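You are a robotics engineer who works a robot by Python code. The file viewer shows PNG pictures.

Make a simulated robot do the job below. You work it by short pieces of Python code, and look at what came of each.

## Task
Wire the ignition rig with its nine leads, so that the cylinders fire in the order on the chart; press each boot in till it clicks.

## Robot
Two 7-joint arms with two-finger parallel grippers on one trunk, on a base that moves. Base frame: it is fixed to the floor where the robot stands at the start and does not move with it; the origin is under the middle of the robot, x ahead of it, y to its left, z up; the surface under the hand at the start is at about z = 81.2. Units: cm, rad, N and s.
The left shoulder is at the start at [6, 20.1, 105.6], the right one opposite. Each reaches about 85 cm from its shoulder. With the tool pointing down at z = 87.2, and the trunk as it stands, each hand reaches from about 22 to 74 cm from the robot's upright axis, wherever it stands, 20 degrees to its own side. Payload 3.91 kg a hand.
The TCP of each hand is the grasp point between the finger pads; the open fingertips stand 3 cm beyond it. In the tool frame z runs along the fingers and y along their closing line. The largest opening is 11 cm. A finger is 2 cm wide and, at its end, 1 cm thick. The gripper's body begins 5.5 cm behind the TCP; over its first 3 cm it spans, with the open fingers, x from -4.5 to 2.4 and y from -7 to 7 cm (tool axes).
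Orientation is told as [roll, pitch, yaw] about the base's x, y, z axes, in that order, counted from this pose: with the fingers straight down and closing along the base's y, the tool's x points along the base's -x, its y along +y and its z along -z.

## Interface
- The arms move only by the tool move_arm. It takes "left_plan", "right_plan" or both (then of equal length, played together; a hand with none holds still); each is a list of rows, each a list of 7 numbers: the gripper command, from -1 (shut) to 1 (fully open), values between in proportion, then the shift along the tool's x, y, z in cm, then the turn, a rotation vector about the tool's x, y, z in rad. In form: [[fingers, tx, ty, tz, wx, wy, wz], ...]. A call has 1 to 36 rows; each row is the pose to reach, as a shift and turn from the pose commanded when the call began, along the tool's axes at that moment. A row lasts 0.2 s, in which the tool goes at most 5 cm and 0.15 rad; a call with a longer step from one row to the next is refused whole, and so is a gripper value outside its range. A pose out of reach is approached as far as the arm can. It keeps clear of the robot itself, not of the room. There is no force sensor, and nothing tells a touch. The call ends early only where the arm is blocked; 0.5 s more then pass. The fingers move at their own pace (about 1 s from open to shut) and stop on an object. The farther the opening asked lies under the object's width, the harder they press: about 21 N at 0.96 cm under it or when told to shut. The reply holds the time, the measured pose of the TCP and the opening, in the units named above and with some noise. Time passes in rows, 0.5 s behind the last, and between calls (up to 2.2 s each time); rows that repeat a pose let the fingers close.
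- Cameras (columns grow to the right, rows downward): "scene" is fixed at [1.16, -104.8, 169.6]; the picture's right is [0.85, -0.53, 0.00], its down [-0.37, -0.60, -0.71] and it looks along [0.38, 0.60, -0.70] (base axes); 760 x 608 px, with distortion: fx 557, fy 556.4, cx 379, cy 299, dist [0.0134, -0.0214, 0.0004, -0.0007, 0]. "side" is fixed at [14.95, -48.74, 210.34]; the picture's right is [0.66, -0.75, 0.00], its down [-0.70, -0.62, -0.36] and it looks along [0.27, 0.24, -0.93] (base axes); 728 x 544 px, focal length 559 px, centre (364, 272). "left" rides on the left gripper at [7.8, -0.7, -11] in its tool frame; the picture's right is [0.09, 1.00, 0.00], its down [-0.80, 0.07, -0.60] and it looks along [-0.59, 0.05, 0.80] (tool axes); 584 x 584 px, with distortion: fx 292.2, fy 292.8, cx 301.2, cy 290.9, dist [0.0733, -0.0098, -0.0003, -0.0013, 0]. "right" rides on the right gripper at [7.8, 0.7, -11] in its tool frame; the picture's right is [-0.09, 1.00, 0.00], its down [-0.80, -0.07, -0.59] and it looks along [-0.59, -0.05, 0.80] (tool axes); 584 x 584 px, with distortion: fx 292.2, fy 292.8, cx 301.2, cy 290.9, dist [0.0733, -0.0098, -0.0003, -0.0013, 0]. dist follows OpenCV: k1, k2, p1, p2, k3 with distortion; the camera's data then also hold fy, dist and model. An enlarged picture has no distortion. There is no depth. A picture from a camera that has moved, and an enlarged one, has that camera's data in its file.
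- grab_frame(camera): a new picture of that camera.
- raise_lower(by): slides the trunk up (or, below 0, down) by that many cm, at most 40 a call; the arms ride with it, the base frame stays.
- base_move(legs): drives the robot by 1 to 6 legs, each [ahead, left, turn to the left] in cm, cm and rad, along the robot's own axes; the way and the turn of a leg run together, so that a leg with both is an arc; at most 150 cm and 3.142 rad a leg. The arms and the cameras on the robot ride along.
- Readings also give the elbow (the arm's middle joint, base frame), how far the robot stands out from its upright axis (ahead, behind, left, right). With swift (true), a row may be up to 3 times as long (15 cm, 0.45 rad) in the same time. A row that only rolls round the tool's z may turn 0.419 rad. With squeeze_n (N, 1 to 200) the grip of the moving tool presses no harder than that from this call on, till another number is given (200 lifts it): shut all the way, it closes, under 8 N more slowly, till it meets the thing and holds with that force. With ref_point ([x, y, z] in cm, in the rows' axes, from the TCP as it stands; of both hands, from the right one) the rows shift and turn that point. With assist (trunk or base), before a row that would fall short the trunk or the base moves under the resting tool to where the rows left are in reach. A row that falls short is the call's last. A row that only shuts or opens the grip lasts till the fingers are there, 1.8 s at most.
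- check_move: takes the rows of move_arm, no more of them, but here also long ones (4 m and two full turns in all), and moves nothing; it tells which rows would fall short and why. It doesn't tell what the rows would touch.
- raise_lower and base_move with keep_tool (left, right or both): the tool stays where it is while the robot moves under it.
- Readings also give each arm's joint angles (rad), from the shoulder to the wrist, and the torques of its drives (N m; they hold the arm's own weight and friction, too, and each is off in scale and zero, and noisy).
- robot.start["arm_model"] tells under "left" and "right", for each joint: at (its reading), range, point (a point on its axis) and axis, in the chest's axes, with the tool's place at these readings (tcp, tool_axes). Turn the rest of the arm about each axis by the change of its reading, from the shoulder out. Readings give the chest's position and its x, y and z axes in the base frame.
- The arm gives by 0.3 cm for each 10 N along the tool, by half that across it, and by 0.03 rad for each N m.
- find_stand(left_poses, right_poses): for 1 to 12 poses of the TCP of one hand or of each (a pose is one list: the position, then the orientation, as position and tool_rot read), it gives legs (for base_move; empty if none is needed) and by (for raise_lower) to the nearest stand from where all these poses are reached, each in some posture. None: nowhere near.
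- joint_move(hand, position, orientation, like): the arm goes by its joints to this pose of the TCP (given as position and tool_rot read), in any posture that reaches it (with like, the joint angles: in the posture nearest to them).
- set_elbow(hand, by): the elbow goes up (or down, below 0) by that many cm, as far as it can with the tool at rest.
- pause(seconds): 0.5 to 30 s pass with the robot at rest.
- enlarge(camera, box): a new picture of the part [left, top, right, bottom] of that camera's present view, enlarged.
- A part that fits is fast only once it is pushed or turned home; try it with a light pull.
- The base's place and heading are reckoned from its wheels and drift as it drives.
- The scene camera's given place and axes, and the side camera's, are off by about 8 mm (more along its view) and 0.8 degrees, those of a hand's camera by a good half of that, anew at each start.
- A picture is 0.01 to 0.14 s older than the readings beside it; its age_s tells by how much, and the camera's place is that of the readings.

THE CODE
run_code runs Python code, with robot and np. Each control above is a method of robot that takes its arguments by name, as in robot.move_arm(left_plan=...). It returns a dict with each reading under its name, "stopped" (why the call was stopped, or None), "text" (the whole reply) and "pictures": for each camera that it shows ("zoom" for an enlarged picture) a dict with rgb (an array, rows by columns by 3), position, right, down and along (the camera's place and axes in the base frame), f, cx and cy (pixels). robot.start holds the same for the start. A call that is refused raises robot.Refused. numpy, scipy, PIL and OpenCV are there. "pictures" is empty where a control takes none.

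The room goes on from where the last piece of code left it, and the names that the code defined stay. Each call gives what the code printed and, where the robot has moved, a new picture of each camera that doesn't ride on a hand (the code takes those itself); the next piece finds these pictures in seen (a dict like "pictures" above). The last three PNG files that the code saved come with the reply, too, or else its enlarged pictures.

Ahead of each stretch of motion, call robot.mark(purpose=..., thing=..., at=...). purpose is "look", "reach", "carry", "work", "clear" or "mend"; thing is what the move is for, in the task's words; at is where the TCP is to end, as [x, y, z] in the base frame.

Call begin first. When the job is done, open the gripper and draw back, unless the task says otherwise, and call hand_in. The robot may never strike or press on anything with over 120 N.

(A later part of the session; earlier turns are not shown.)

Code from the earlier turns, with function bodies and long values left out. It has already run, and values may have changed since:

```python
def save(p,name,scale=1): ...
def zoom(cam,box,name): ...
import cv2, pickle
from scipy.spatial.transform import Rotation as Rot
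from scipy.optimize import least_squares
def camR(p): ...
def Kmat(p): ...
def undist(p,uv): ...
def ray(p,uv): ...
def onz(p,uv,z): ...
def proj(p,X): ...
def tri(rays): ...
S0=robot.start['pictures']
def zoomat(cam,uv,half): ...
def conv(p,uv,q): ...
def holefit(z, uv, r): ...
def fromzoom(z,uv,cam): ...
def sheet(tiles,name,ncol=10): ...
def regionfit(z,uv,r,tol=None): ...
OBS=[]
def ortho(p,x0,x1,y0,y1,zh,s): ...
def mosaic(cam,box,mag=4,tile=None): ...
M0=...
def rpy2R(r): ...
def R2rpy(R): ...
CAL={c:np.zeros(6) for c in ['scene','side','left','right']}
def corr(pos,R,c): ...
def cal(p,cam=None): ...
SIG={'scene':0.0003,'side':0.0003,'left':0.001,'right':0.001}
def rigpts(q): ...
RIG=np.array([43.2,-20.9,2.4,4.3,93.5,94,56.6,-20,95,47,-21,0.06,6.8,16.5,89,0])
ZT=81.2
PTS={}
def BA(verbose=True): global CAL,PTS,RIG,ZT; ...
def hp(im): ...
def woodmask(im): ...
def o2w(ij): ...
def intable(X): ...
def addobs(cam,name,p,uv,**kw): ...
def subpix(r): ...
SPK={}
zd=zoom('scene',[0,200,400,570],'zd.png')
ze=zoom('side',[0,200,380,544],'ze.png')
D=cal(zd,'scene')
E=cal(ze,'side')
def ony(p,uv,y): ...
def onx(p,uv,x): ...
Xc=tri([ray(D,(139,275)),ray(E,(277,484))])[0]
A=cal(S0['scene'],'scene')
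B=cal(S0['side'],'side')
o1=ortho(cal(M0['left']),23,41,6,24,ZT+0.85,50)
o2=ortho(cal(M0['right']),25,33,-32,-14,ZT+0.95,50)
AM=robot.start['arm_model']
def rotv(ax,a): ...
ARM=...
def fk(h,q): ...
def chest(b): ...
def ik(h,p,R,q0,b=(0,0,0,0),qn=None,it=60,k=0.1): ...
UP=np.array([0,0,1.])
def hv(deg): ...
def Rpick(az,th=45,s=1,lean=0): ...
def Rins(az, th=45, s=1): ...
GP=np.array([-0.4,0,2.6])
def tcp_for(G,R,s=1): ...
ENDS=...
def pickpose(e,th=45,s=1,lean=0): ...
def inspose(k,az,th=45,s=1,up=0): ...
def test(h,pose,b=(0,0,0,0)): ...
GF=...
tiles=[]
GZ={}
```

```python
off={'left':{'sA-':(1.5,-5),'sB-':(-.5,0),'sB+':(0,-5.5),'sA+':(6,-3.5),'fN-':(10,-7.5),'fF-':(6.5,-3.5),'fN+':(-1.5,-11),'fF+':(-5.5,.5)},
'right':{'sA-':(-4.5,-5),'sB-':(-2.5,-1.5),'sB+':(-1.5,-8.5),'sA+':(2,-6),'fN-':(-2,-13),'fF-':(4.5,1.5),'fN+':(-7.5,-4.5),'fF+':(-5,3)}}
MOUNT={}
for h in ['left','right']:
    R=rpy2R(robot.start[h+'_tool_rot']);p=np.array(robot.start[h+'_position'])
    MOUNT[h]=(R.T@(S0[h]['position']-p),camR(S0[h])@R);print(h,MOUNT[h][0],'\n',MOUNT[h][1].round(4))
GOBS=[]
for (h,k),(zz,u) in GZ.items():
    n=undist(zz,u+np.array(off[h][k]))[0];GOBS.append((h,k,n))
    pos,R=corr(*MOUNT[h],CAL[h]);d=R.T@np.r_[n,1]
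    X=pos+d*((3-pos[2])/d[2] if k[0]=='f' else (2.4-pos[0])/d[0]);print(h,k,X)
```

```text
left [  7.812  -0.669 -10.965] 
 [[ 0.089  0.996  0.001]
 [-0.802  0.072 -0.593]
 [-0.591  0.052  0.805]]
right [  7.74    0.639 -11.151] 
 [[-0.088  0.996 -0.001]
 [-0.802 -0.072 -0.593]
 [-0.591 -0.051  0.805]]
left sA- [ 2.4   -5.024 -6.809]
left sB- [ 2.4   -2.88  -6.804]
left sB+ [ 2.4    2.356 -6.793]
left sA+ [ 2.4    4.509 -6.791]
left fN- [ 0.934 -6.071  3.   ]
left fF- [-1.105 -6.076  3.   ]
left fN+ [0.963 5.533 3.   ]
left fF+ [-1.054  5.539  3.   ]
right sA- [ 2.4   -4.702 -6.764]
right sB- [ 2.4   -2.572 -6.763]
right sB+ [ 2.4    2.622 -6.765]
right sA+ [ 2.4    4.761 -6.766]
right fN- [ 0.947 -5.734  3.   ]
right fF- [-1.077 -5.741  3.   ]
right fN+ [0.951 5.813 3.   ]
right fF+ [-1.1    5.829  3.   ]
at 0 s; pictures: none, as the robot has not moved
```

```python
def nominal(sg):
    yaw=0.0889;pit=np.arctan2(0.5929,0.8053)
    x=np.array([np.cos(yaw),sg*np.sin(yaw),0]);al=-np.sin(pit)*x+np.cos(pit)*UP;dn=-np.cos(pit)*x-np.sin(pit)*UP
    return np.array([7.8,sg*0.695,-11.0]),np.array([np.cross(dn,al),dn,al])
MOUNT={'left':nominal(-1),'right':nominal(1)}
GEO=np.array([2.4,4.74,2.6,-6.78,1.0,5.78,3.0])
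def gpt(k,g):
    sg=1 if k[-1]=='+' else -1
    if k[0]=='s': return np.array([g[0],sg*(g[1] if k[1]=='A' else g[2]),g[3]])
    return np.array([g[4]*(1 if k[1]=='N' else -1),sg*g[5],g[6]])
VIEW={}  # small pose errors per hand view
def BA(verbose=True):
    global RIG,ZT,PTS,CAL,GEO
    cams=list(CAL);names=sorted({o['name'] for o in OBS if o['name'].startswith('s')})
    views=sorted({o.get('view',o['cam']+'0') for o in OBS if o['cam'] in('left','right')})
    nS=len(names);nV=len(views)
    x0=np.concatenate([np.concatenate([CAL[c] for c in cams]),RIG,[ZT],GEO]+[PTS[n][:2] for n in names]+[VIEW.get(v,np.zeros(6)) for v in views])
    ci=np.array([cams.index(o['cam']) for o in OBS]);pos=np.array([o['pos'] for o in OBS]);Rs=np.array([o['R'] for o in OBS]);nn=np.array([o['n'] for o in OBS])
    vi=np.array([views.index(o.get('view',o['cam']+'0')) if o['cam'] in('left','right') else nV for o in OBS])
    sg=np.array([o.get('sig',SIG[o['cam']]) for o in OBS])
    rn=list(rigpts(RIG));alln=rn+names;pi=np.array([alln.index(o['name']) for o in OBS])
    def unpack(x):
        P=rigpts(x[24:40]);return np.vstack([np.array([P[k] for k in rn]),np.c_[x[48:48+2*nS].reshape(-1,2),np.full(nS,x[40])]])
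    def f(x,raw=False):
        C=x[:24].reshape(4,6);X=unpack(x)[pi];V=np.vstack([x[48+2*nS:].reshape(-1,6),np.zeros(6)]);CC=C[ci]+V[vi]
        c=np.einsum('nij,nj->ni',Rs,X-pos)-CC[:,:3]
        c=Rot.from_rotvec(CC[:,3:]).apply(c)
        r=(c[:,:2]/c[:,2:]-nn)/sg[:,None]
        g=[]
        for h,k,n in GOBS:
            p,R=corr(*MOUNT[h],C[cams.index(h)]);cc=R@(gpt(k,x[41:48])-p);g.append((cc[:2]/cc[2]-n)/0.001)
        if raw: return r,np.array(g)
        r=r/(1+(r**2).sum(1,keepdims=True)/9)**0.25
        pr=C/np.array([[.6,.6,1.2,.009,.009,.009]]*2+[[.3,.3,.5,.006,.006,.006]]*2)
        return np.concatenate([r.ravel(),np.ravel(g),pr.ravel(),(V[:-1]/VSIG).ravel(),[(x[40]-81.2)/0.3,(x[45]-1)/0.05,(x[47]-3)/0.15]])
    s=least_squares(f,x0,x_scale='jac');x=s.x
    for i,c in enumerate(cams): CAL[c]=x[6*i:6*i+6]
    RIG=x[24:40];ZT=x[40];GEO=x[41:48];PTS.update(dict(zip(alln,unpack(x))))
    for i,v in enumerate(views): VIEW[v]=x[48+2*nS+6*i:54+2*nS+6*i]
    r,g=f(x,True);cov=np.linalg.pinv(s.jac.T@s.jac);sd=np.sqrt(np.diag(cov))
    for o,rr in zip(OBS,r): o['res']=rr
    if verbose:
        for i,c in enumerate(cams): print(c,CAL[c][:3],np.round(CAL[c][3:]*1000,1),'rms',np.sqrt((r[ci==i]**2).mean()).round(2),(ci==i).sum())
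        print('RIG',RIG,'ZT',round(ZT,3),'GEO',GEO,'grms',np.sqrt((g**2).mean()).round(2));print('sd',sd[24:48])
        for v in views: print(v,VIEW[v][:3],np.round(VIEW[v][3:]*1000,1))
VSIG=np.array([.04,.04,.04,.001,.001,.001])
SIG={'scene':0.0001,'side':0.0001,'left':0.0004,'right':0.0004}
BA()
def toolpose(p,h):
    R=camR(p).T@MOUNT[h][1];return np.array(p['position'])-R@MOUNT[h][0],R
for h in MOUNT: p,R=toolpose(S0[h],h);print(h,p,R2rpy(R),fk(h,robot.start[h+'_joint angles'])[0])
```

```text
scene [-0.515  0.04   0.342] [10.  -0.2 -0.4] rms 0.47 65
side [-0.037 -0.154 -1.04 ] [ 0.6 -3.5 -0.2] rms 0.4 67
left [ 0.06   0.114 -0.857] [9.2 8.3 4. ] rms 0.37 31
right [ 0.071  0.102 -0.376] [ 6.2 -0.6  3. ] rms 0.39 25
RIG [ 43.612 -20.247   2.422   5.178  91.415  92.004  57.516 -19.326  92.611  47.09  -20.008   0.066   6.97   17.429  87.82   -0.002] ZT 80.828 GEO [ 2.45   4.849  2.662 -6.811  1.027  5.86   3.041] grms 0.36
sd [0.128 0.045 0.001 0.009 0.2   0.2   0.137 0.049 0.2   0.13  0.047 0.001 0.012 0.03  0.202 0.009 0.206 0.081 0.092 0.051 0.155 0.016 0.087 0.138]
left0 [-0.03   0.064 -0.095] [0.5 1.  1. ]
right0 [ 0.029 -0.064  0.088] [-0.1 -0.2 -0.4]
left [ 38.635  22.234 118.12 ] [0.001 0.001 0.   ] [38.336 22.193 12.829]
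right [ 40.27  -19.127 110.75 ] [0.    0.    0.001] [ 39.925 -19.123   5.08 ]
at 0 s; pictures: none, as the robot has not moved
```

```python
from scipy.ndimage import map_coordinates
# profile: list of (u0,u1,r0,r1), u along the axis toward the tip, 0 at the boot's front face
PROF={'pin':[(-2.8,0,.75,.75),(0,1.22,.375,.375),(1.22,1.4,.375,.2),(-3.8,-2.8,.38,.54)],
      'stub':[(-2.8,0,.875,.875),(0,3.35,.575,.575),(3.35,3.5,.575,.43),(-3.8,-2.8,.38,.54)]}
def frame_of(a):
    a=a/np.linalg.norm(a);e=np.cross(a,[1,0,0] if abs(a[0])<0.8 else [0,1,0]);e/=np.linalg.norm(e);return e,np.cross(a,e)
def pj(p,X):
    c=(np.asarray(X)-p['position'])@camR(p).T;return np.stack([p['f']*c[...,0]/c[...,2]+p['cx'],p['f']*c[...,1]/c[...,2]+p['cy']],-1)
def contour(p,F,a,kind,parts=(0,1,2,3)):
    # returns local coords (u,r,phi) of outline points and their 2D outward normals
    e1,e2=frame_of(a);v=p['position']-F;ph0=np.arctan2(v@e2,v@e1);dperp=np.hypot(v@e1,v@e2);ua=v@a
    L=[];T=[]
    P3=lambda u,r,ph: F+np.outer(u,a)+(r*np.cos(ph))[:,None]*e1+(r*np.sin(ph))[:,None]*e2
    hulls=[]
    for (u0,u1,r0,r1) in PROF[kind]:
        ph=np.linspace(0,2*np.pi,40);hulls.append(cv2.convexHull(np.vstack([pj(p,P3(np.full(40,u0),np.full(40,r0),ph)),pj(p,P3(np.full(40,u1),np.full(40,r1),ph))]).astype(np.float32)))
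    out=[];nr=[]
    for i,(u0,u1,r0,r1) in enumerate(PROF[kind]):
        if i not in parts: continue
        segs=[]
        n=max(2,int((u1-u0)*7))
        for sg in (1,-1):
            t=np.linspace(0.06,0.94,n);r=r0+(r1-r0)*t;segs.append((u0+(u1-u0)*t,r,ph0+sg*np.arccos(r/dperp),'s'))
        for u,r,away in ((u0,r0,ua>u0),(u1,r1,ua<u1)):
            if (i==1) or (i==2 and u==u0) or i==3: continue
            m=int(r*16)+2;segs.append((np.full(m,u),np.full(m,r),ph0+(0 if away else np.pi)+np.linspace(-1.2,1.2,m),'c'))
        cen=hulls[i].reshape(-1,2).mean(0)
        for u,r,ph,ty in segs:
            q=pj(p,P3(u,r,ph));q2=pj(p,P3(u+0.01,r+0.01*(r1-r0)/(u1-u0),ph) if ty=='s' else P3(u,r,ph+0.01))
            t=q2-q;nn=np.c_[t[:,1],-t[:,0]];nn/=np.linalg.norm(nn,axis=1)[:,None]+1e-9;nn*=np.sign(((q-cen)*nn).sum(1))[:,None]
            for k in range(len(u)):
                if any(j!=i and cv2.pointPolygonTest(hulls[j],tuple(map(float,q[k]+nn[k]*1.5)),False)>0 for j in range(len(hulls))): continue
                out.append((u[k],r[k],ph[k]));nr.append(nn[k])
    return np.array(out),np.array(nr)
def loc3(F,a,L,e1ref):
    e1=e1ref-a*(a@e1ref);e1/=np.linalg.norm(e1);e2=np.cross(a,e1)
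    return F+np.outer(L[:,0],a)+(L[:,1]*np.cos(L[:,2]))[:,None]*e1+(L[:,1]*np.sin(L[:,2]))[:,None]*e2
def fitboot(views,F,a,kind,prior=None,ws=(.45,.3,.18,.1,.07),parts=(0,1,2,3),hide=None):
    F=np.array(F,float);a=np.array(a,float);a/=np.linalg.norm(a)
    ims=[cv2.GaussianBlur(np.sqrt(p['rgb'].astype(np.float32)+4)*16,(0,0),1.0) for p in views]
    for w in ws:
        data=[];e1,e2=frame_of(a)
        for vi,(p,im) in enumerate(zip(views,ims)):
            L,N=contour(p,F,a,kind,parts);X=loc3(F,a,L,e1);q=pj(p,X);sc=p['f']/np.linalg.norm(F-p['position'])
            ok=(q[:,0]>3)&(q[:,1]>3)&(q[:,0]<im.shape[1]-4)&(q[:,1]<im.shape[0]-4)
            if hide is not None: ok&=~hide(p,X)
            L,N,q=L[ok],N[ok],q[ok]
            if len(L)<4: continue
            W=max(w*sc,2.5);t=np.linspace(-W,W,41);S=q[:,None]+t[None,:,None]*N[:,None]
            V=np.stack([map_coordinates(im[...,c],[S[...,1],S[...,0]],order=1,mode='nearest') for c in range(3)],-1)
            g=np.linalg.norm(np.gradient(V,t[1]-t[0],axis=1),axis=2);gw=g*np.exp(-0.5*(t/W/0.9)**2);k=np.clip(gw.argmax(1),1,39);ii=np.arange(len(k))
            den=g[ii,k-1]-2*g[ii,k]+g[ii,k+1];d=t[k]+np.clip(np.where(den<0,(g[ii,k-1]-g[ii,k+1])/(2*den-1e-9),0),-1,1)*(t[1]-t[0])
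            data.append((p,L,N,q+d[:,None]*N,np.clip(g[ii,k]/8,0,1),sc))
        def f(x):
            FF=F+x[:3];aa=a+x[3]*e1+x[4]*e2;aa/=np.linalg.norm(aa);r=[]
            for p,L,N,Q,wt,sc in data:
                e=((pj(p,loc3(FF,aa,L,e1))-Q)*N).sum(1)/sc/max(w/4,0.012,0.7/sc);r.append(wt*e/np.sqrt(1+e*e/2)*0.5*(0.012/max(0.012,0.7/sc))**0.5)
            r.append(x[:3]/1.0);r.append(x[3:]/0.3)
            if prior: r.append(prior(FF,aa))
            return np.concatenate(r)
        x=least_squares(f,np.zeros(5)).x;F=F+x[:3];a=a+x[3]*e1+x[4]*e2;a/=np.linalg.norm(a)
    return F,a
def overlay(p,F,a,kind,half=4.2,size=420,label='',extra=None):
    L,N=contour(p,F,a,kind);q=pj(p,loc3(F,a,L,frame_of(a)[0]));c=pj(p,F-a*(1.0 if kind=='pin' else 0.0));sc=p['f']/np.linalg.norm(F-p['position']);k=size/(2*half*sc)
    M=np.array([[k,0,size/2-k*c[0]],[0,k,size/2-k*c[1]]]);t=cv2.warpAffine(p['rgb'],M,(size,size),flags=cv2.INTER_CUBIC)
    for u in q: cv2.circle(t,tuple(np.round((M@np.r_[u,1])*8).astype(int)),8,(0,255,0),-1,cv2.LINE_AA,3)
    if extra is not None:
        for u in pj(p,extra).reshape(-1,2): cv2.circle(t,tuple(np.round((M@np.r_[u,1])*8).astype(int)),8,(0,255,255),-1,cv2.LINE_AA,3)
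    cv2.putText(t,label,(3,14),0,0.5,(255,255,0),1);return t
def kindof(e): return 'stub' if e[-1]=='s' else 'pin'
RB={'pin':.75,'stub':.875}
def flat(kind,sz=0.02): return lambda F,a: np.array([(F[2]-ZT-RB[kind])/sz,a[2]/0.01])
BOOT={};tiles=[]
for e,((x,y),az) in ENDS.items():
    k=kindof(e);a=hv(az);F=np.array([x,y,ZT+RB[k]])+1.4*a
    vs=[cal(M0['side'])]+([cal(M0['scene'])] if e[0] in 'RN' else [])
    F,a=fitboot(vs,F,a,k,flat(k),ws=(.7,.5,.3,.18,.1));BOOT[e]=(F,a);print(e,F,np.degrees(np.arctan2(a[1],a[0])).round(1));tiles.append(overlay(vs[0],F,a,k,size=240,label=e))
sheet(tiles,'b.png',6)
```

```text
Np [25.553 19.278 81.578] 94.1
Ns [ 28.834 -24.717  81.702] -85.7
Bn [30.705  9.995 81.578] -176.7
Bf [63.735 11.973 81.578] 4.0
L1s [65.183 31.072 81.703] 93.3
L1p [ 67.786 -12.917  81.578] -87.5
L2s [70.798 33.011 81.703] 93.3
L2p [ 73.537 -10.999  81.578] -86.7
L3s [75.695 33.58  81.703] 94.3
L3p [ 79.062 -10.386  81.578] -86.0
L4s [80.934 35.128 81.703] 93.7
L4p [83.884 -8.836 81.578] -86.6
R1s [ 44.343 -65.285  81.706] -175.2
R1p [ 88.294 -61.543  81.579] 5.2
R2s [ 40.589 -73.63   81.709] -176.6
R2p [ 84.621 -70.889  81.58 ] 3.4
R3p [ 42.49  -77.525  81.578] -176.3
R3s [ 86.484 -74.576  81.706] 3.8
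at 0 s; pictures: b.png
```

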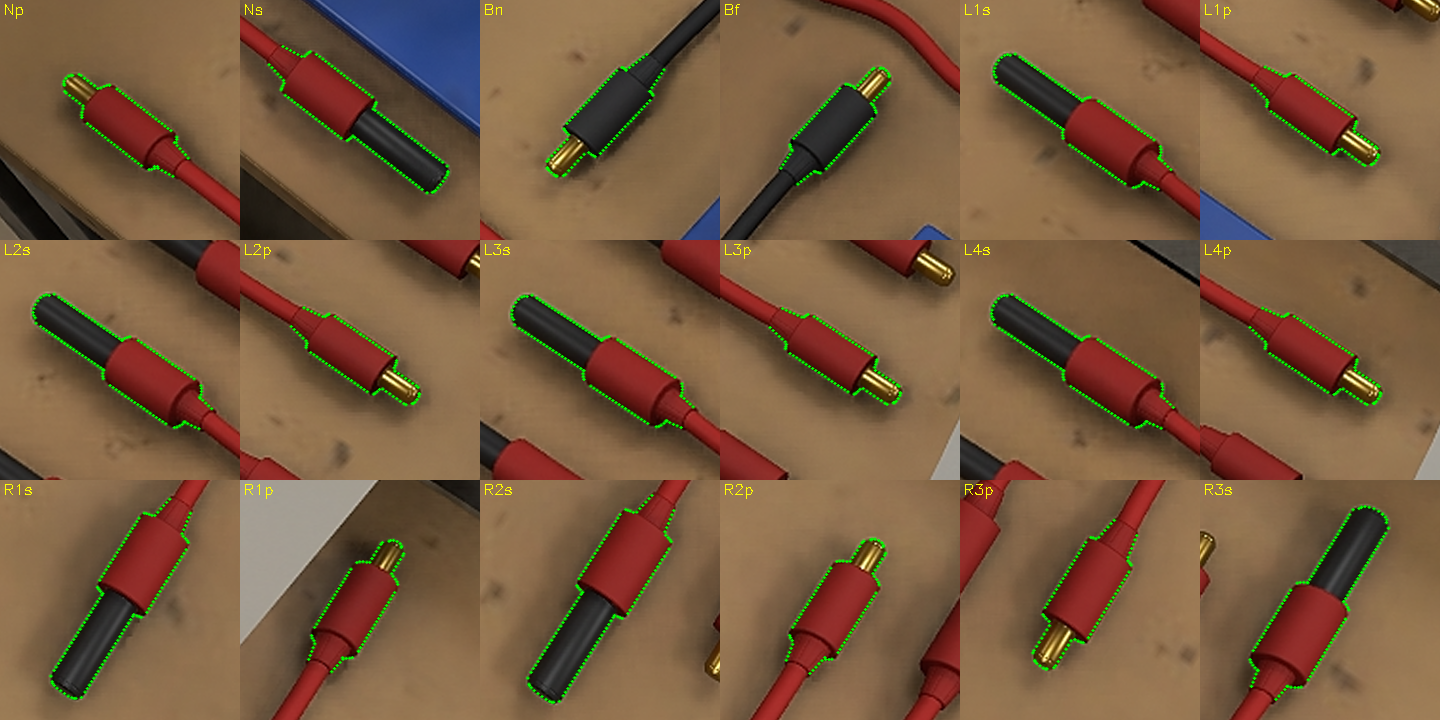

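```python
from scipy.spatial.transform import Slerp
from scipy.ndimage import gaussian_filter1d
CMD={h:[*toolpose(S0[h],h),11.0] for h in MOUNT}
LAST={'r':robot.start}
def dense(start,keys,vp,vr,blend):
    K=[start]+[[k[0],k[1],(k[2] if len(k)>2 else None)] for k in keys]
    for i in range(1,len(K)):
        if K[i][2] is None: K[i][2]=K[i-1][2]
    sp=[(k[3] if len(k)>3 else 1.0) for k in keys]
    T=np.r_[0,np.cumsum([max(np.linalg.norm(b[0]-a[0])/vp,Rot.from_matrix(a[1].T@b[1]).magnitude()/vr,0.02)/s_ for a,b,s_ in zip(K,K[1:],sp)])]
    t=np.linspace(0,T[-1],max(int(T[-1]*20),20));P=np.stack([np.interp(t,T,[k[0][i] for k in K]) for i in range(3)],1)
    Q=Slerp(T,Rot.from_matrix([k[1] for k in K]))(t).as_quat()
    for i in range(1,len(Q)):
        if Q[i]@Q[i-1]<0: Q[i]*=-1
    W=np.interp(t,T,[k[2] for k in K]);Z=np.c_[P,Q]
    if len(keys)>1 and blend>0:
        sg=blend/(t[1]-t[0]);m=min(int(4*sg)+1,len(t)-1)
        Zp=np.vstack([2*Z[0]-Z[m:0:-1],Z,2*Z[-1]-Z[-2:-m-2:-1]]);Z=gaussian_filter1d(Zp,sg,axis=0,mode='nearest')[m:-m]
        Z[0]=np.r_[P[0],Q[0]];Z[-1]=np.r_[P[-1],Q[-1]]
    return t,Z,W
def ease(n):
    v=np.ones(n)
    if n>=6: v[0]=.45;v[1]=.85;v[-2]=.75;v[-1]=.35
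    elif n>=3: v[0]=.7;v[-1]=.6
    return np.cumsum(v)/v.sum()
def plan(left=None,right=None,vp=4.0,vr=0.125,blend=0.7,n=None,start=None):
    D={h:dense((start or CMD)[h],k,vp,vr,blend) for h,k in (('left',left),('right',right)) if k}
    T=max(d[0][-1] for d in D.values())
    if n is None: n=int(np.ceil(T+(1.6 if T>4.4 else 0.7 if T>1.5 else 0)))
    out={}
    for h,(t,Z,W) in D.items():
        u=ease(n)*t[-1];z=np.stack([np.interp(u,t,Z[:,i]) for i in range(7)],1);w=np.interp(u,t,W)
        out[h]=[[z[i,:3],Rot.from_quat(z[i,3:]).as_matrix(),w[i]] for i in range(n)]
    return out
def rows(h,poses):
    p0,R0_,_=CMD[h]
    return [[float(np.clip(2*w/11-1,-1,1)),*map(float,R0_.T@(p-p0)),*map(float,Rot.from_matrix(R0_.T@R).as_rotvec())] for p,R,w in poses]
def meas(h,r=None):
    r=r or LAST['r']
    pc=r.get('pictures',{}).get(h) or robot.grab_frame(camera=h)['pictures'][h]
    return toolpose(pc,h)
def report(r,hs=('left','right')):
    print('t',r['time'],'stopped',r['stopped'],'chest',r['chest position'])
    for h in hs:
        p,R=meas(h,r);print(h,'cam-tcp',p,'d',p-CMD[h][0],'dr',(Rot.from_matrix(R@CMD[h][1].T).as_rotvec()*1000).round(1),'read d',np.array(r[h+'_position'])-CMD[h][0],'w',r[h+'_width'],'\n   q',r[h+'_joint angles'],'el',r[h+'_elbow'])
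def run(P,quiet=False,**kw):
    n=len(next(iter(P.values())));m=int(np.ceil(n/36));sz=int(np.ceil(n/m))
    for i in range(0,n,sz):
        r=robot.move_arm(**{h+'_plan':rows(h,P[h][i:i+sz]) for h in P},**kw);LAST['r']=r
        for h in P: CMD[h]=list(P[h][i:i+sz][-1])
        if r['stopped']: print('STOPPED',r['text']);break
    if not quiet: report(r,tuple(P))
    return r
def check(P):
    n=len(next(iter(P.values())));idx=np.unique(np.round(np.linspace(0,n-1,min(n,36))).astype(int))
    r=robot.check_move(**{h+'_plan':rows(h,[P[h][i] for i in idx]) for h in P});print(n,'rows:',r['text'])
def graspT(F,a,kind,th=45,clear=0.1,lean=0,back=0.3,s=1):
    az=np.degrees(np.arctan2(a[1],a[0]));R=Rpick(az,th,s,lean);t=np.radians(th)
    corner=np.array(F)-hv(az)*(2*np.cos(t)+back)-rotv(hv(az),np.radians(lean))@UP*(RB[kind]-clear)
    return corner-R@np.array([-s*1.,0,3]),R
pg,Rg=graspT(*BOOT['Np'],'pin')
P=plan(left=[(pg+UP*5,Rg,3.4)]);check(P)
robot.mark(purpose='reach',thing='pin boot of the near red lead',at=list(map(float,pg)))
r=run(P);print(r['text'],r['pictures'].keys())
```

```text
15 rows: every row is in reach
t 4.8 stopped None chest [0.12, -0.08, 105.55]
left cam-tcp [25.697 16.074 88.851] d [-0.081 -0.084  0.095] dr [ 2.2 -0.1 -2.4] read d [ 0.092 -0.078  0.043] w 3.4 
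   q [-0.531, 0.843, 0.162, 2.262, -0.895, 1.26, 0.073] el [27.57, 15.85, 130.97]
time: 4.8
left_position: [25.87, 16.08, 88.8]
left_tool_rot: [-0.002, 0.79, -1.5]
left_width: 3.4
left_joint angles: [-0.531, 0.843, 0.162, 2.262, -0.895, 1.26, 0.073]
left_joint torques: [-2.61, -8.98, 1.25, -0.95, 0.0, 0.83, 0.03]
left_elbow: [27.57, 15.85, 130.97]
right_position: [40.2, -19.13, 110.57]
right_tool_rot: [-0.001, 0.002, 0.0]
right_width: 11.01
right_joint angles: [-0.12, 0.175, 0.183, 1.714, -0.372, 1.379, 0.396]
right_joint torques: [-2.42, -8.62, 2.18, -5.64, 0.02, -0.04, -0.01]
right_elbow: [11.68, -30.72, 137.03]
left joints allow a turn about the tool's z of: [3.491, -4.189]
trunk travel left (down, up): [-50.0, 9.0]
robot x, y, heading: [-0.26, 0.26, -0.001]
stands out: [45.2, 28.7, 29.6, 38.1]
chest position: [0.12, -0.08, 105.55]
chest axes: [[1.0, 0.0, -0.0015], [0.0, 1.0, 0.0005], [0.0015, -0.0005, 1.0]] dict_keys([])
at 5 s; pictures: scene, side
```

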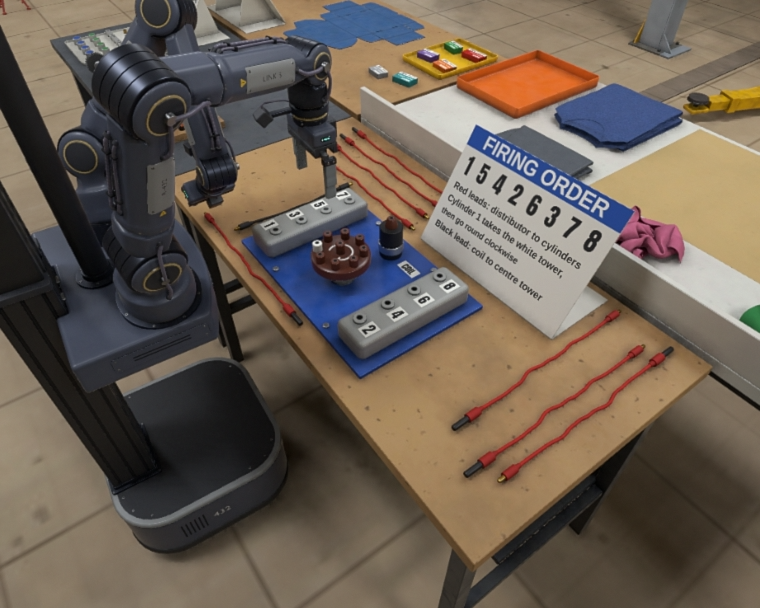

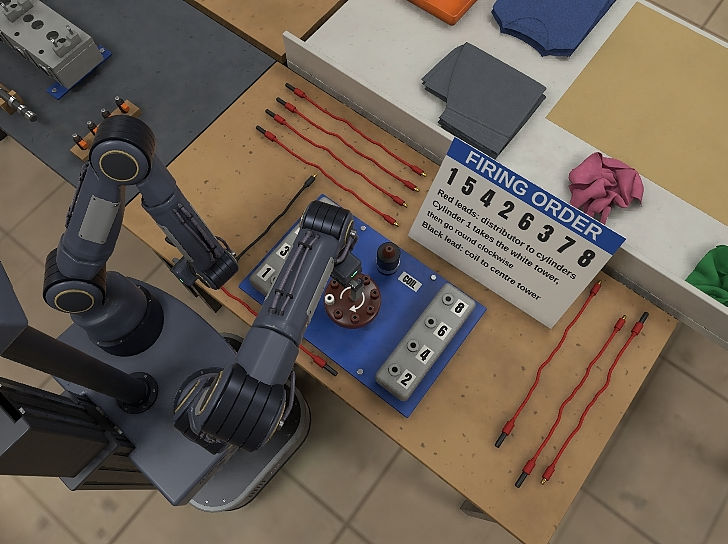

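```python
def grab(cam):
    p=robot.grab_frame(camera=cam)['pictures'][cam];p['cam']=cam;return p
def zoomX(cam,X,half,g=None):
    g=g or (grab(cam) if cam in MOUNT else dict(S0[cam],cam=cam))
    z=zoomat(cam,proj(cal(g),X)[0],half);z['cam']=cam;return z
g=grab('left');save(g,'l.png',1.5)
print(toolpose(grab('right'),'right')[0])
zb=zoomX('left',BOOT['Np'][0],70,g)
F,a=fitboot([cal(zb)],*BOOT['Np'],'pin');print(F,a,BOOT['Np'])
save(overlay(cal(zb),F,a,'pin',size=700),'b.png')
```

```text
[ 40.259 -19.161 110.721]
[25.825 18.883 82.358] [-0.071  0.996 -0.05 ] (array([25.553, 19.278, 81.578]), array([-0.072,  0.997,  0.001]))
at 5 s; pictures: l.png, b.png
```

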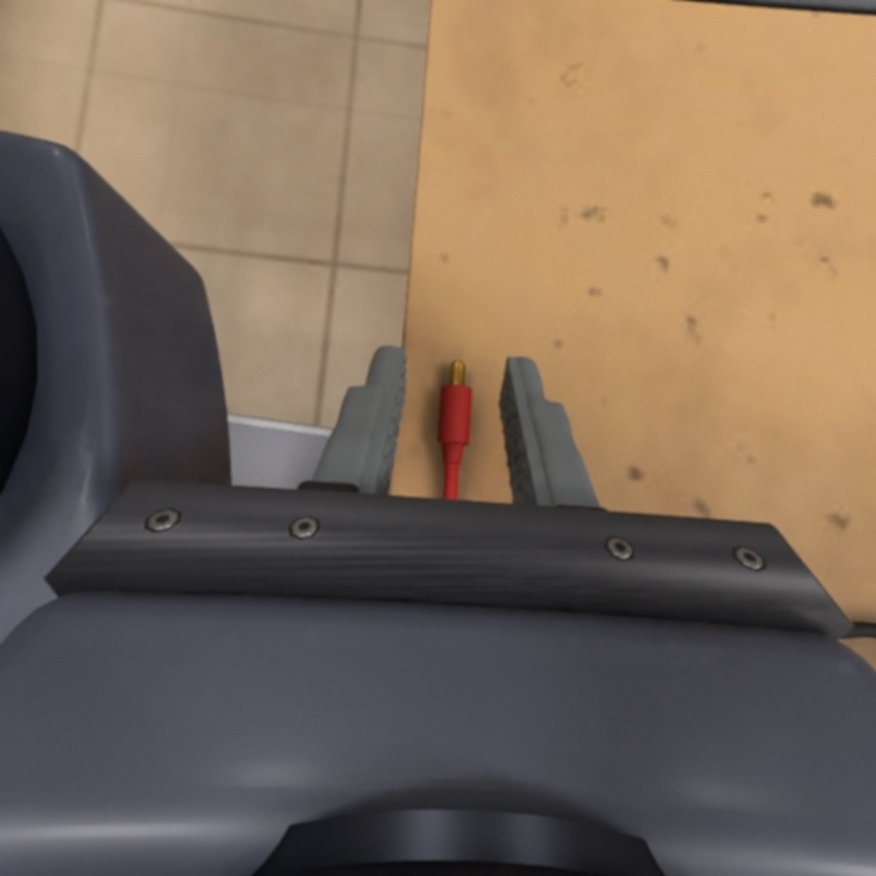

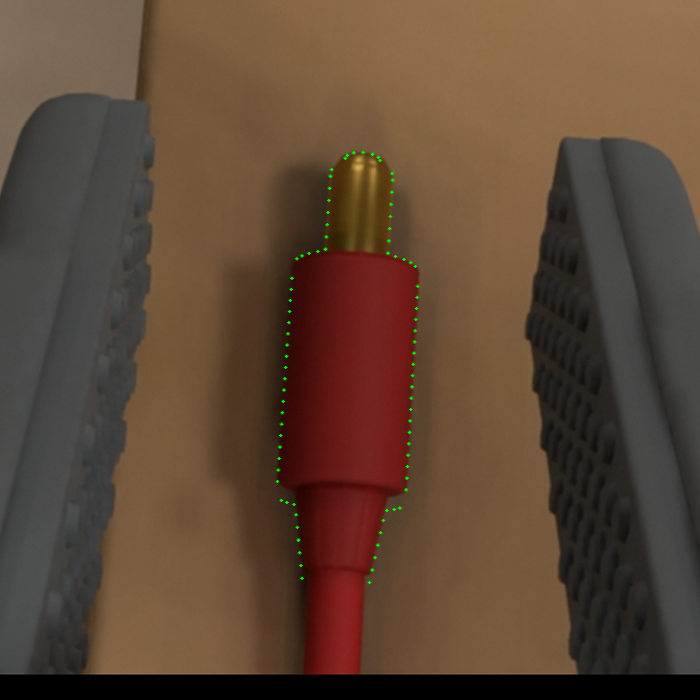

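```python
def patch(p,X,half=23,zt=None):
    d=np.arange(-half,half+1)/12.;P=np.stack(np.broadcast_arrays(X[0]-d[:,None],X[1]-d[None,:],X[2]),-1).reshape(-1,3)
    uv=proj(p,P).reshape(len(d),len(d),2).astype(np.float32)
    c=(X-p['position'])@camR(p).T;sc=p['f']/c[2]/12
    im=p['rgb'] if sc<1.5 else cv2.GaussianBlur(p['rgb'],(0,0),sc*0.4)
    return cv2.remap(im,uv[...,0],uv[...,1],cv2.INTER_LINEAR)
def inview(p,X,m=10):
    c=(X-p['position'])@camR(p).T
    if c[2]<3 or np.hypot(c[0],c[1])/c[2]>1.4: return False
    uv=proj(p,X)[0];return m<uv[0]<p['rgb'].shape[1]-m and m<uv[1]<p['rgb'].shape[0]-m
def findspecks(p,w=14,thr=0.88):
    q=cal(p);out=[]
    for nm,T in SPK.items():
        X=PTS[nm]
        if not inview(q,X,25): continue
        v=q['position']-X
        if v[2]/np.linalg.norm(v)<0.33: continue
        im=patch(q,X,11+w+10);Hq=hp(im)[10:-10,10:-10];mx,x,y=subpix(cv2.matchTemplate(Hq,T,cv2.TM_CCOEFF_NORMED))
        if mx>thr and woodmask(im)[int(y)+10:int(y)+33,int(x)+10:int(x)+33].mean()>0.98:
            out.append((nm,proj(q,X+np.array([-(y-w)/12,-(x-w)/12,0]))[0]))
    return out
def addview(h,name,boxes=((0,0,320,320),(264,0,584,320))):
    seen_=set()
    for b in boxes:
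        z=robot.enlarge(camera=h,box=list(b))['pictures']['zoom'];z['cam']=h
        for nm,uv in findspecks(z):
            if nm not in seen_: addobs(h,nm,z,uv,view=name,sig=0.0006);seen_.add(nm)
    print(name,len(seen_),'specks')
addview('left','left1',((264,0,584,320),(300,100,584,384)));BA()
def fitdims(views,F,a,kind,prior,grid):
    pass
for Lb,rb in [(2.8,.75),(2.8,.8),(2.6,.75)]:
    PROF['pin']=[(-Lb,0,rb,rb),(0,1.1,rb/2,rb/2),(1.1,1.4,rb/2,.15),(-Lb-1,-Lb,.4,.55)]
    F,a=fitboot([cal(zb)],*BOOT['Np'],'pin',lambda F,a:np.array([a[2]/0.005]));print(Lb,rb,F,a,F[2]-rb)
Fs=np.array([25.6,19.1,ZT+0.8])
o1=ortho(cal(zb),Fs[0]-2,Fs[0]+2,Fs[1]-5,Fs[1]+3,ZT+0.8,150)
for i in range(0,o1.shape[1],30): cv2.line(o1,(i,0),(i,8 if i%150 else 20),(0,255,0),1)
for i in range(0,o1.shape[0],30): cv2.line(o1,(0,i),(8 if i%150 else 20,i),(0,255,0),1)
save(o1,'o.png')
```

```text
left1 11 specks
scene [-0.33   0.293  0.61 ] [10.  -0.6 -0.8] rms 0.47 65
side [ 0.116 -0.153 -0.681] [ 0.5 -3.9 -0.7] rms 0.42 67
left [ 0.054  0.057 -0.379] [9.4 8.1 4. ] rms 0.38 42
right [0.075 0.046 0.091] [ 6.3 -0.2  2.8] rms 0.38 25
RIG [ 43.876 -20.275   2.422   5.183  90.959  91.549  57.796 -19.361  92.157  47.359 -20.037   0.065   6.977  17.447  87.36   -0.002] ZT 80.361 GEO [ 2.357  4.726  2.594 -6.518  0.998  5.689  3.028] grms 0.39
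sd [0.063 0.044 0.001 0.008 0.118 0.118 0.077 0.047 0.119 0.066 0.045 0.001 0.01  0.025 0.121 0.009 0.127 0.067 0.068 0.037 0.094 0.009 0.042 0.074]
left0 [-0.033  0.077 -0.077] [0.7 1.4 0.6]
left1 [-0.037 -0.015 -0.034] [-0.2 -0.   0.4]
right0 [ 0.029 -0.059  0.113] [-0.1 -0.2 -0.6]
2.8 0.75 [25.833 19.038 81.869] [-0.075  0.997 -0.   ] 81.11892215078673
2.8 0.8 [25.874 19.31  80.803] [-0.068  0.998 -0.   ] 80.00287333646104
2.6 0.75 [25.823 18.951 82.152] [-0.076  0.997 -0.   ] 81.40231402161099
at 5 s; pictures: o.png
```

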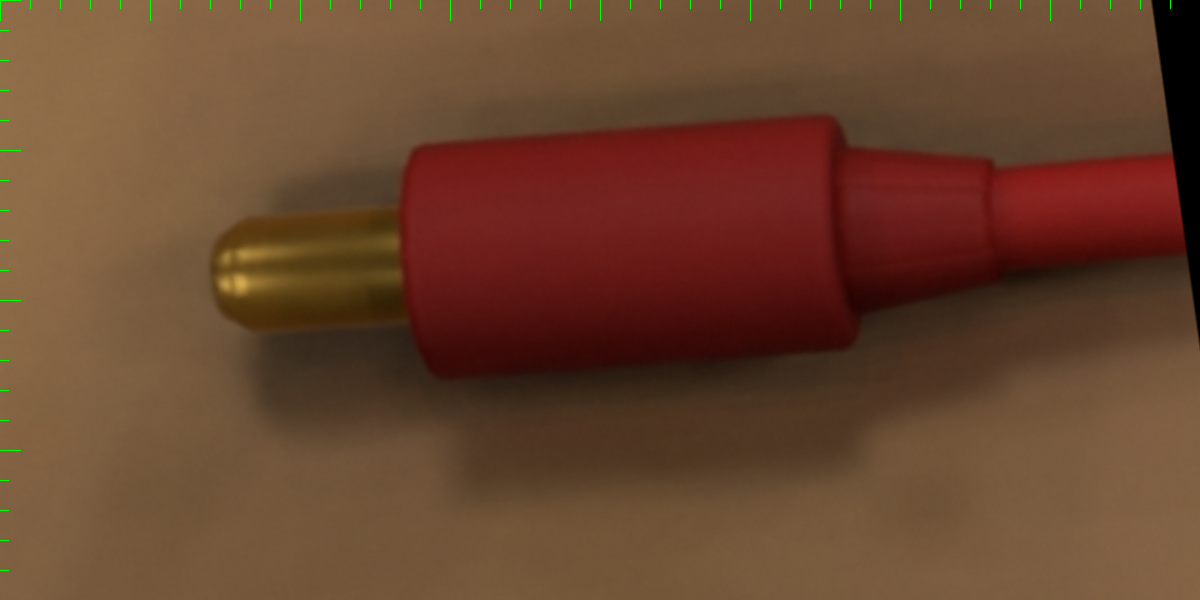

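```python
for h in MOUNT:
    p,R=toolpose(grab(h),h);print(h,p,R2rpy(R).round(4),LAST['r'][h+'_position'],LAST['r'][h+'_tool_rot'])
for i in range(3):
    r=robot.pause(seconds=0.5)
    for h in MOUNT:
        p,R=toolpose(grab(h),h);print(r['time'],h,p,R2rpy(R).round(4),r[h+'_position'],r[h+'_tool_rot'],'diff tool axes',R.T@(np.array(r[h+'_position'])-p))
```

```text
left [25.697 16.074 88.851] [ 0.     0.787 -1.501] [25.87, 16.08, 88.8] [-0.002, 0.79, -1.5]
right [ 40.259 -19.161 110.721] [0.001 0.001 0.001] [40.2, -19.13, 110.57] [-0.001, 0.002, 0.0]
5.3 left [25.695 16.078 88.852] [ 0.     0.788 -1.501] [25.87, 16.09, 88.79] [-0.004, 0.79, -1.5] diff tool axes [-0.044  0.176  0.044]
5.3 right [ 40.26  -19.161 110.722] [0.001 0.001 0.001] [40.2, -19.13, 110.57] [-0.001, 0.002, 0.0] diff tool axes [0.06  0.031 0.152]
5.8 left [25.695 16.077 88.852] [ 0.     0.788 -1.501] [25.87, 16.09, 88.79] [-0.004, 0.79, -1.5] diff tool axes [-0.043  0.176  0.044]
5.8 right [ 40.26  -19.161 110.722] [0.001 0.001 0.001] [40.2, -19.13, 110.57] [-0.001, 0.002, 0.0] diff tool axes [0.06  0.031 0.152]
6.3 left [25.696 16.077 88.852] [ 0.     0.788 -1.501] [25.87, 16.09, 88.79] [-0.002, 0.79, -1.5] diff tool axes [-0.043  0.174  0.044]
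6.3 right [ 40.26  -19.161 110.722] [0.001 0.001 0.001] [40.2, -19.12, 110.57] [-0.001, 0.002, 0.0] diff tool axes [0.06  0.041 0.152]
at 6 s; pictures: scene, side
```

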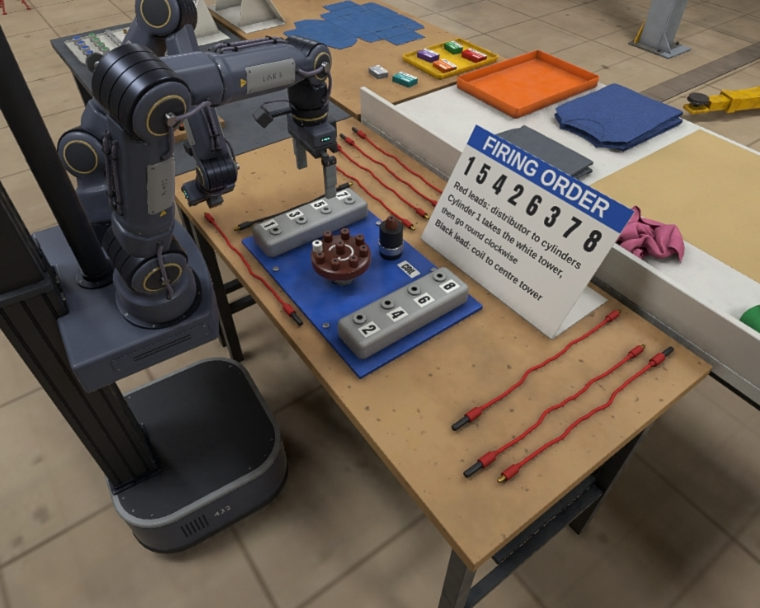

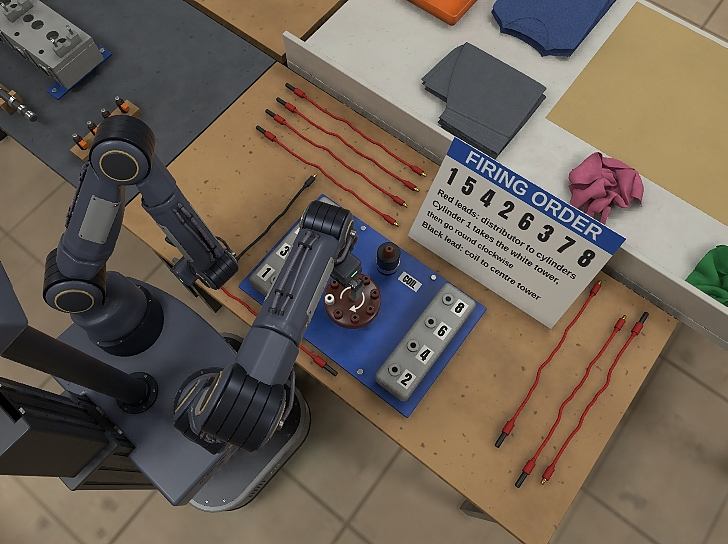

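```python
DIFF={'left0':np.array(robot.start['left_position'])-toolpose(S0['left'],'left')[0],'right0':np.array(robot.start['right_position'])-toolpose(S0['right'],'right')[0],'left1':np.array([0.174,0.013,-0.062])}
import inspect
def BA(verbose=True,alpha=None):
    global RIG,ZT,PTS,CAL,GEO
    alpha=ALPHA if alpha is None else alpha
    cams=list(CAL);names=sorted({o['name'] for o in OBS if o['name'].startswith('s')})
    vn=lambda o:o.get('view',o['cam']+'0')
    views=sorted({vn(o) for o in OBS if o['cam'] in MOUNT})
    nS=len(names);nV=len(views)
    x0=np.concatenate([np.concatenate([CAL[c] for c in cams]),RIG,[ZT],GEO]+[PTS[n][:2] for n in names]+[VIEW.get(v,np.zeros(6)) for v in views])
    ci=np.array([cams.index(o['cam']) for o in OBS]);pos=np.array([o['pos']+alpha*DIFF.get(vn(o),0) for o in OBS]);Rs=np.array([o['R'] for o in OBS]);nn=np.array([o['n'] for o in OBS])
    vi=np.array([views.index(vn(o)) if o['cam'] in MOUNT else nV for o in OBS])
    sg=np.array([o.get('sig',SIG[o['cam']]) for o in OBS])
    rn=list(rigpts(RIG));alln=rn+names;pi=np.array([alln.index(o['name']) for o in OBS])
    def unpack(x):
        P=rigpts(x[24:40]);return np.vstack([np.array([P[k] for k in rn]),np.c_[x[48:48+2*nS].reshape(-1,2),np.full(nS,x[40])]])
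    def f(x,raw=False):
        C=x[:24].reshape(4,6);X=unpack(x)[pi];V=np.vstack([x[48+2*nS:].reshape(-1,6),np.zeros(6)]);CC=C[ci]+V[vi]
        c=np.einsum('nij,nj->ni',Rs,X-pos)-CC[:,:3]
        c=Rot.from_rotvec(CC[:,3:]).apply(c)
        r=(c[:,:2]/c[:,2:]-nn)/sg[:,None]
        g=[];HC={h:corr(*MOUNT[h],C[cams.index(h)]) for h in MOUNT}
        for h,k,n in GOBS:
            p,R=HC[h];cc=R@(gpt(k,x[41:48])-p);g.append((cc[:2]/cc[2]-n)/0.001)
        if raw: return r,np.array(g)
        r=r/(1+(r**2).sum(1,keepdims=True)/9)**0.25
        pr=C/np.array([[.6,.6,1.2,.009,.009,.009]]*2+[[.3,.3,.5,.006,.006,.006]]*2)
        return np.concatenate([r.ravel(),np.ravel(g),pr.ravel(),(V[:-1]/VSIG).ravel(),[(x[40]-81.2)/1.0,(x[45]-1)/0.05,(x[47]-3)/0.15]])
    s=least_squares(f,x0,x_scale='jac');x=s.x
    for i,c in enumerate(cams): CAL[c]=x[6*i:6*i+6]
    RIG=x[24:40];ZT=x[40];GEO=x[41:48];PTS.update(dict(zip(alln,unpack(x))))
    for i,v in enumerate(views): VIEW[v]=x[48+2*nS+6*i:54+2*nS+6*i]
    r,g=f(x,True);cov=np.linalg.pinv(s.jac.T@s.jac);sd=np.sqrt(np.diag(cov))
    for o,rr in zip(OBS,r): o['res']=rr
    print('alpha',alpha,'chi2',round(2*s.cost,1))
    if verbose:
        for i,c in enumerate(cams): print(c,CAL[c][:3],np.round(CAL[c][3:]*1000,1),'rms',np.sqrt((r[ci==i]**2).mean()).round(2),(ci==i).sum())
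        print('RIG',RIG,'ZT',round(ZT,3),'GEO',GEO,'grms',np.sqrt((g**2).mean()).round(2));print('sd',sd[24:48])
        for v in views: print(v,VIEW[v][:3],np.round(VIEW[v][3:]*1000,1))
ALPHA=0
BA(alpha=0);BA(alpha=1)
```

```text
alpha 0 chi2 102.2
scene [-0.254  0.4    0.582] [10.  -0.6 -0.7] rms 0.47 65
side [ 0.173 -0.139 -0.682] [ 0.6 -3.9 -0.6] rms 0.42 67
left [ 0.055  0.037 -0.257] [9.4 8.1 3.9] rms 0.38 42
right [0.073 0.027 0.209] [ 6.3 -0.3  2.8] rms 0.38 25
RIG [ 43.933 -20.29    2.422   5.19   90.807  91.398  57.87  -19.373  92.007  47.42  -20.052   0.066   6.986  17.468  87.205  -0.002] ZT 80.197 GEO [ 2.349  4.686  2.572 -6.449  0.991  5.649  3.036] grms 0.37
sd [0.066 0.044 0.001 0.008 0.129 0.129 0.081 0.047 0.129 0.069 0.045 0.001 0.011 0.026 0.132 0.009 0.139 0.067 0.069 0.038 0.097 0.01  0.044 0.074]
left0 [-0.018  0.073 -0.089] [0.6 1.1 0.6]
left1 [-0.019 -0.002 -0.021] [ 0.  -0.1  0.4]
right0 [ 0.022 -0.069  0.113] [-0.2 -0.1 -0.6]
alpha 1 chi2 89.3
scene [-0.138  0.63   0.759] [ 9.9 -0.9 -1. ] rms 0.46 65
side [ 0.276 -0.105 -0.443] [ 0.4 -4.  -1. ] rms 0.42 67
left [0.052 0.046 0.075] [9.1 8.  3.7] rms 0.37 42
right [0.072 0.035 0.528] [ 6.1 -0.3  2.7] rms 0.38 25
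RIG [ 44.106 -20.291   2.422   5.196  90.427  91.019  58.061 -19.379  91.629  47.599 -20.054   0.065   6.994  17.489  86.82   -0.001] ZT 79.801 GEO [ 2.288  4.568  2.508 -6.306  0.966  5.507  2.943] grms 0.36
sd [0.066 0.044 0.001 0.008 0.129 0.129 0.081 0.047 0.129 0.069 0.045 0.001 0.011 0.026 0.132 0.009 0.139 0.065 0.067 0.037 0.096 0.01  0.044 0.074]
left0 [ 0.009  0.032 -0.033] [0.3 0.7 0.1]
left1 [-0.038  0.003 -0.039] [ 0.  -0.   0.4]
right0 [ 0.01  -0.02   0.082] [ 0.2 -0.  -0.8]
at 6 s; pictures: none, as the robot has not moved
```

```python
ALPHA=1
def meas(h,r=None):
    r=r or LAST['r'];return np.array(r[h+'_position'],float),rpy2R(r[h+'_tool_rot'])
def fixpic(p,h):
    # hand picture: take the place from the TCP reading
    p['cam']=h
    if h in MOUNT:
        tp,R=toolpose(p,h);p['diff']=meas(h)[0]-tp;p['position']=np.array(p['position'])+p['diff']
    return p
def grab(cam): return fixpic(robot.grab_frame(camera=cam)['pictures'][cam],cam)
def zoomX(cam,X,half,g=None):
    g=g or (grab(cam) if cam in MOUNT else dict(S0[cam],cam=cam))
    return fixpic(zoomat(cam,proj(cal(g),X)[0],half),cam)
def addview(h,name,boxes=((0,0,320,320),(264,0,584,320))):
    seen_=set()
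    for b in boxes:
        z=fixpic(robot.enlarge(camera=h,box=list(b))['pictures']['zoom'],h)
        for nm,uv in findspecks(z):
            if nm not in seen_: addobs(h,nm,z,uv,view=name,sig=0.0006);seen_.add(nm)
    print(name,len(seen_),'specks')
def report(r,hs=('left','right')):
    print('t',r['time'],'stopped',r['stopped'],'chest',r['chest position'])
    for h in hs:
        p,R=meas(h,r);print(h,p,'d',p-CMD[h][0],'dr',(Rot.from_matrix(R@CMD[h][1].T).as_rotvec()*1000).round(1),'w',r[h+'_width'],'\n   q',r[h+'_joint angles'],'el',r[h+'_elbow'])
PROF['pin']=[(-2.8,0,.78,.78),(0,1.1,.38,.38),(1.1,1.4,.38,.2),(-3.8,-2.8,.4,.56)];RB['pin']=.78
zb=zoomX('left',BOOT['Np'][0],70)
F,a=fitboot([cal(zb)],[25.9,19.3,ZT+.78],BOOT['Np'][1],'pin',flat('pin',0.005));print(F,a);BOOT['Np']=(F,a)
pg,Rg=graspT(F,a,'pin',clear=0.55)
e=meas('left')[0]-CMD['left'][0]
run(plan(left=[(pg-e,Rg,3.4)],vp=2.0))
addview('left','left2',((264,0,584,320),(300,100,584,384)));BA()
zb=zoomX('left',F,80);F,a=fitboot([cal(zb)],F,a,'pin',flat('pin',0.005));print(F,a)
save(overlay(cal(zb),F,a,'pin',size=700,half=3.2),'b.png')
```

```text
[26.05  19.338 80.581] [-0.073  0.997  0.001]
t 7.6 stopped None chest [0.13, -0.08, 105.55]
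left [26.1  16.28 83.29] d [-0.086 -0.016  0.154] dr [5.4 3.2 0.6] w 3.4 
   q [-0.518, 1.035, 0.091, 2.22, -1.011, 1.141, 0.176] el [31.21, 12.51, 126.63]
left2 7 specks
alpha 1 chi2 98.6
scene [-0.188  0.542  0.674] [ 9.9 -0.7 -0.9] rms 0.47 65
side [ 0.236 -0.116 -0.56 ] [ 0.4 -3.9 -0.9] rms 0.42 67
left [ 0.053  0.078 -0.078] [8.8 8.  3.6] rms 0.37 49
right [0.072 0.065 0.378] [ 6.  -0.3  2.8] rms 0.39 25
RIG [ 44.034 -20.28    2.422   5.195  90.575  91.167  57.984 -19.366  91.777  47.525 -20.043   0.065   6.992  17.484  86.97   -0.001] ZT 79.953 GEO [ 2.309  4.606  2.529 -6.407  0.974  5.557  2.927] grms 0.35
sd [0.056 0.043 0.001 0.008 0.109 0.109 0.07  0.046 0.11  0.059 0.044 0.001 0.01  0.023 0.112 0.009 0.117 0.064 0.066 0.036 0.086 0.009 0.038 0.065]
left0 [ 0.01   0.031 -0.034] [0.4 0.6 0.2]
left1 [-0.084 -0.035 -0.037] [-0.4  0.6  0.9]
left2 [0.05  0.044 0.   ] [ 0.2 -0.6 -0.6]
right0 [ 0.011 -0.021  0.078] [ 0.3 -0.  -0.7]
[25.853 19.387 80.733] [-0.074  0.997  0.001]
at 8 s; pictures: scene, side, b.png
```

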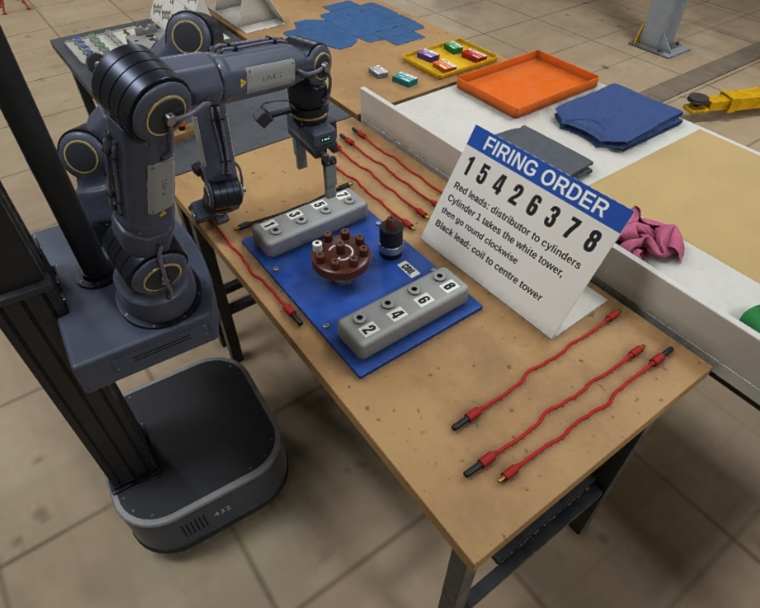

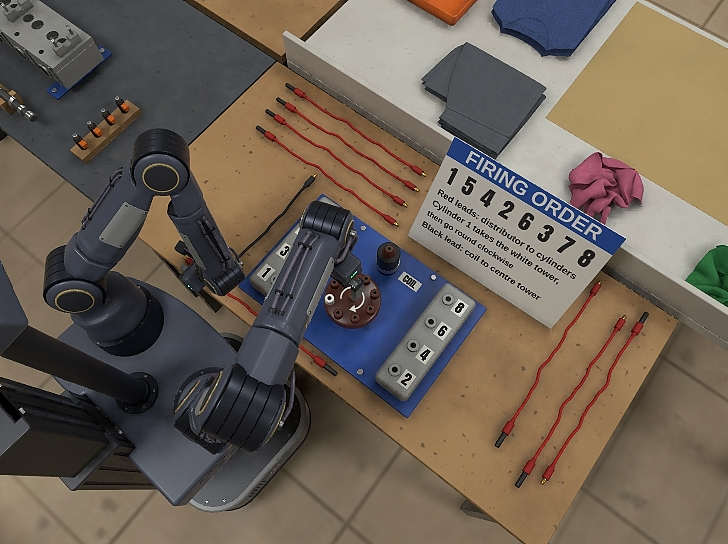

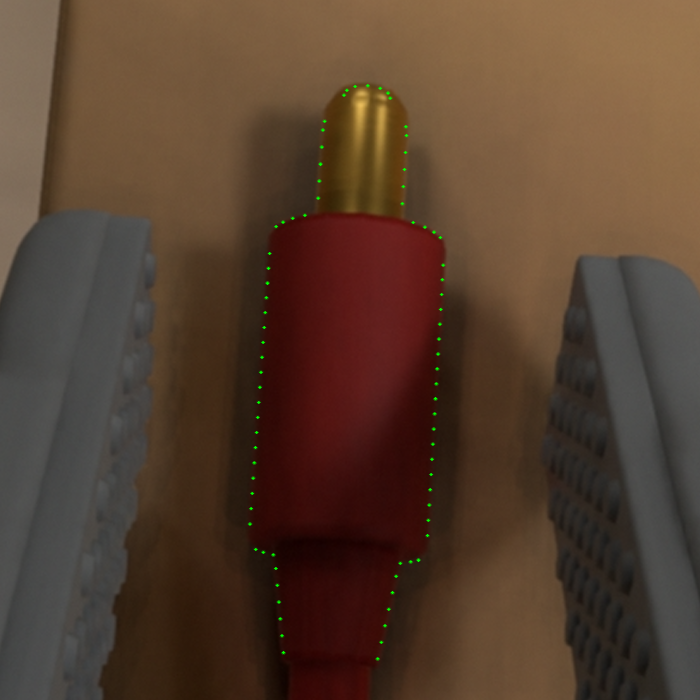

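```python
g=grab('left');print(g['diff'],R2rpy(toolpose(g,'left')[1]),LAST['r']['left_tool_rot'],R2rpy(CMD['left'][1]))
# store views with the picture's own place and keep the difference aside
DIFF['left2']=g['diff']
for o in OBS:
    if o.get('view')=='left2': o['pos']=o['pos']-g['diff']
VSIG=np.array([.07,.07,.07,.002,.002,.002])
BA(alpha=0);BA(alpha=1)
print(LAST['r']['left_joint torques'])
```

```text
[0.027 0.118 0.118] [-0.003  0.788 -1.503] [-0.004, 0.791, -1.5] [-0.     0.785 -1.498]
alpha 0 chi2 88.3
scene [-0.217  0.458  0.521] [10.  -0.4 -0.7] rms 0.47 65
side [ 0.212 -0.108 -0.734] [ 0.5 -3.7 -0.5] rms 0.41 67
left [ 0.053  0.04  -0.26 ] [8.4 7.8 3.7] rms 0.35 49
right [0.068 0.026 0.203] [ 5.6 -0.6  3.1] rms 0.38 25
RIG [ 43.937 -20.31    2.422   5.193  90.756  91.348  57.883 -19.391  91.957  47.427 -20.072   0.066   6.991  17.48   87.153  -0.002] ZT 80.136 GEO [ 2.36   4.681  2.57  -6.453  0.992  5.659  3.065] grms 0.32
sd [0.081 0.068 0.001 0.011 0.161 0.161 0.102 0.072 0.161 0.086 0.07  0.001 0.014 0.036 0.165 0.009 0.174 0.081 0.086 0.048 0.116 0.011 0.056 0.091]
left0 [-0.003  0.088 -0.082] [1.  1.3 0.8]
left1 [-0.034  0.001  0.013] [0.9 0.4 0.8]
left2 [ 0.006 -0.015 -0.073] [-1.1 -0.6  0.1]
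right0 [ 0.005 -0.091  0.143] [ 0.7  0.1 -0.8]
alpha 1 chi2 84.7
scene [-0.214  0.488  0.716] [ 9.9 -0.7 -0.9] rms 0.46 65
side [ 0.22  -0.125 -0.535] [ 0.4 -3.8 -0.9] rms 0.41 67
left [ 0.052  0.085 -0.137] [8.3 7.8 3.6] rms 0.36 49
right [0.069 0.072 0.319] [ 5.3 -0.5  3.1] rms 0.39 25
RIG [ 44.009 -20.272   2.422   5.191  90.648  91.239  57.948 -19.358  91.848  47.497 -20.035   0.065   6.987  17.47   87.046  -0.001] ZT 80.033 GEO [ 2.324  4.621  2.537 -6.442  0.979  5.583  2.947] grms 0.32
sd [0.081 0.068 0.001 0.011 0.161 0.161 0.102 0.072 0.161 0.086 0.069 0.001 0.014 0.035 0.165 0.009 0.174 0.08  0.085 0.047 0.116 0.011 0.056 0.091]
left0 [ 0.015  0.043 -0.024] [0.8 1.1 0.5]
left1 [-0.1   -0.039 -0.052] [0.2 0.6 1. ]
left2 [ 0.041  0.052 -0.001] [ 0.1 -0.6 -0.5]
right0 [ 0.018 -0.016  0.09 ] [ 1.   0.1 -1.1]
[-2.86, -10.1, 0.93, 0.01, 0.05, 0.79, 0.01]
at 8 s; pictures: none, as the robot has not moved
```

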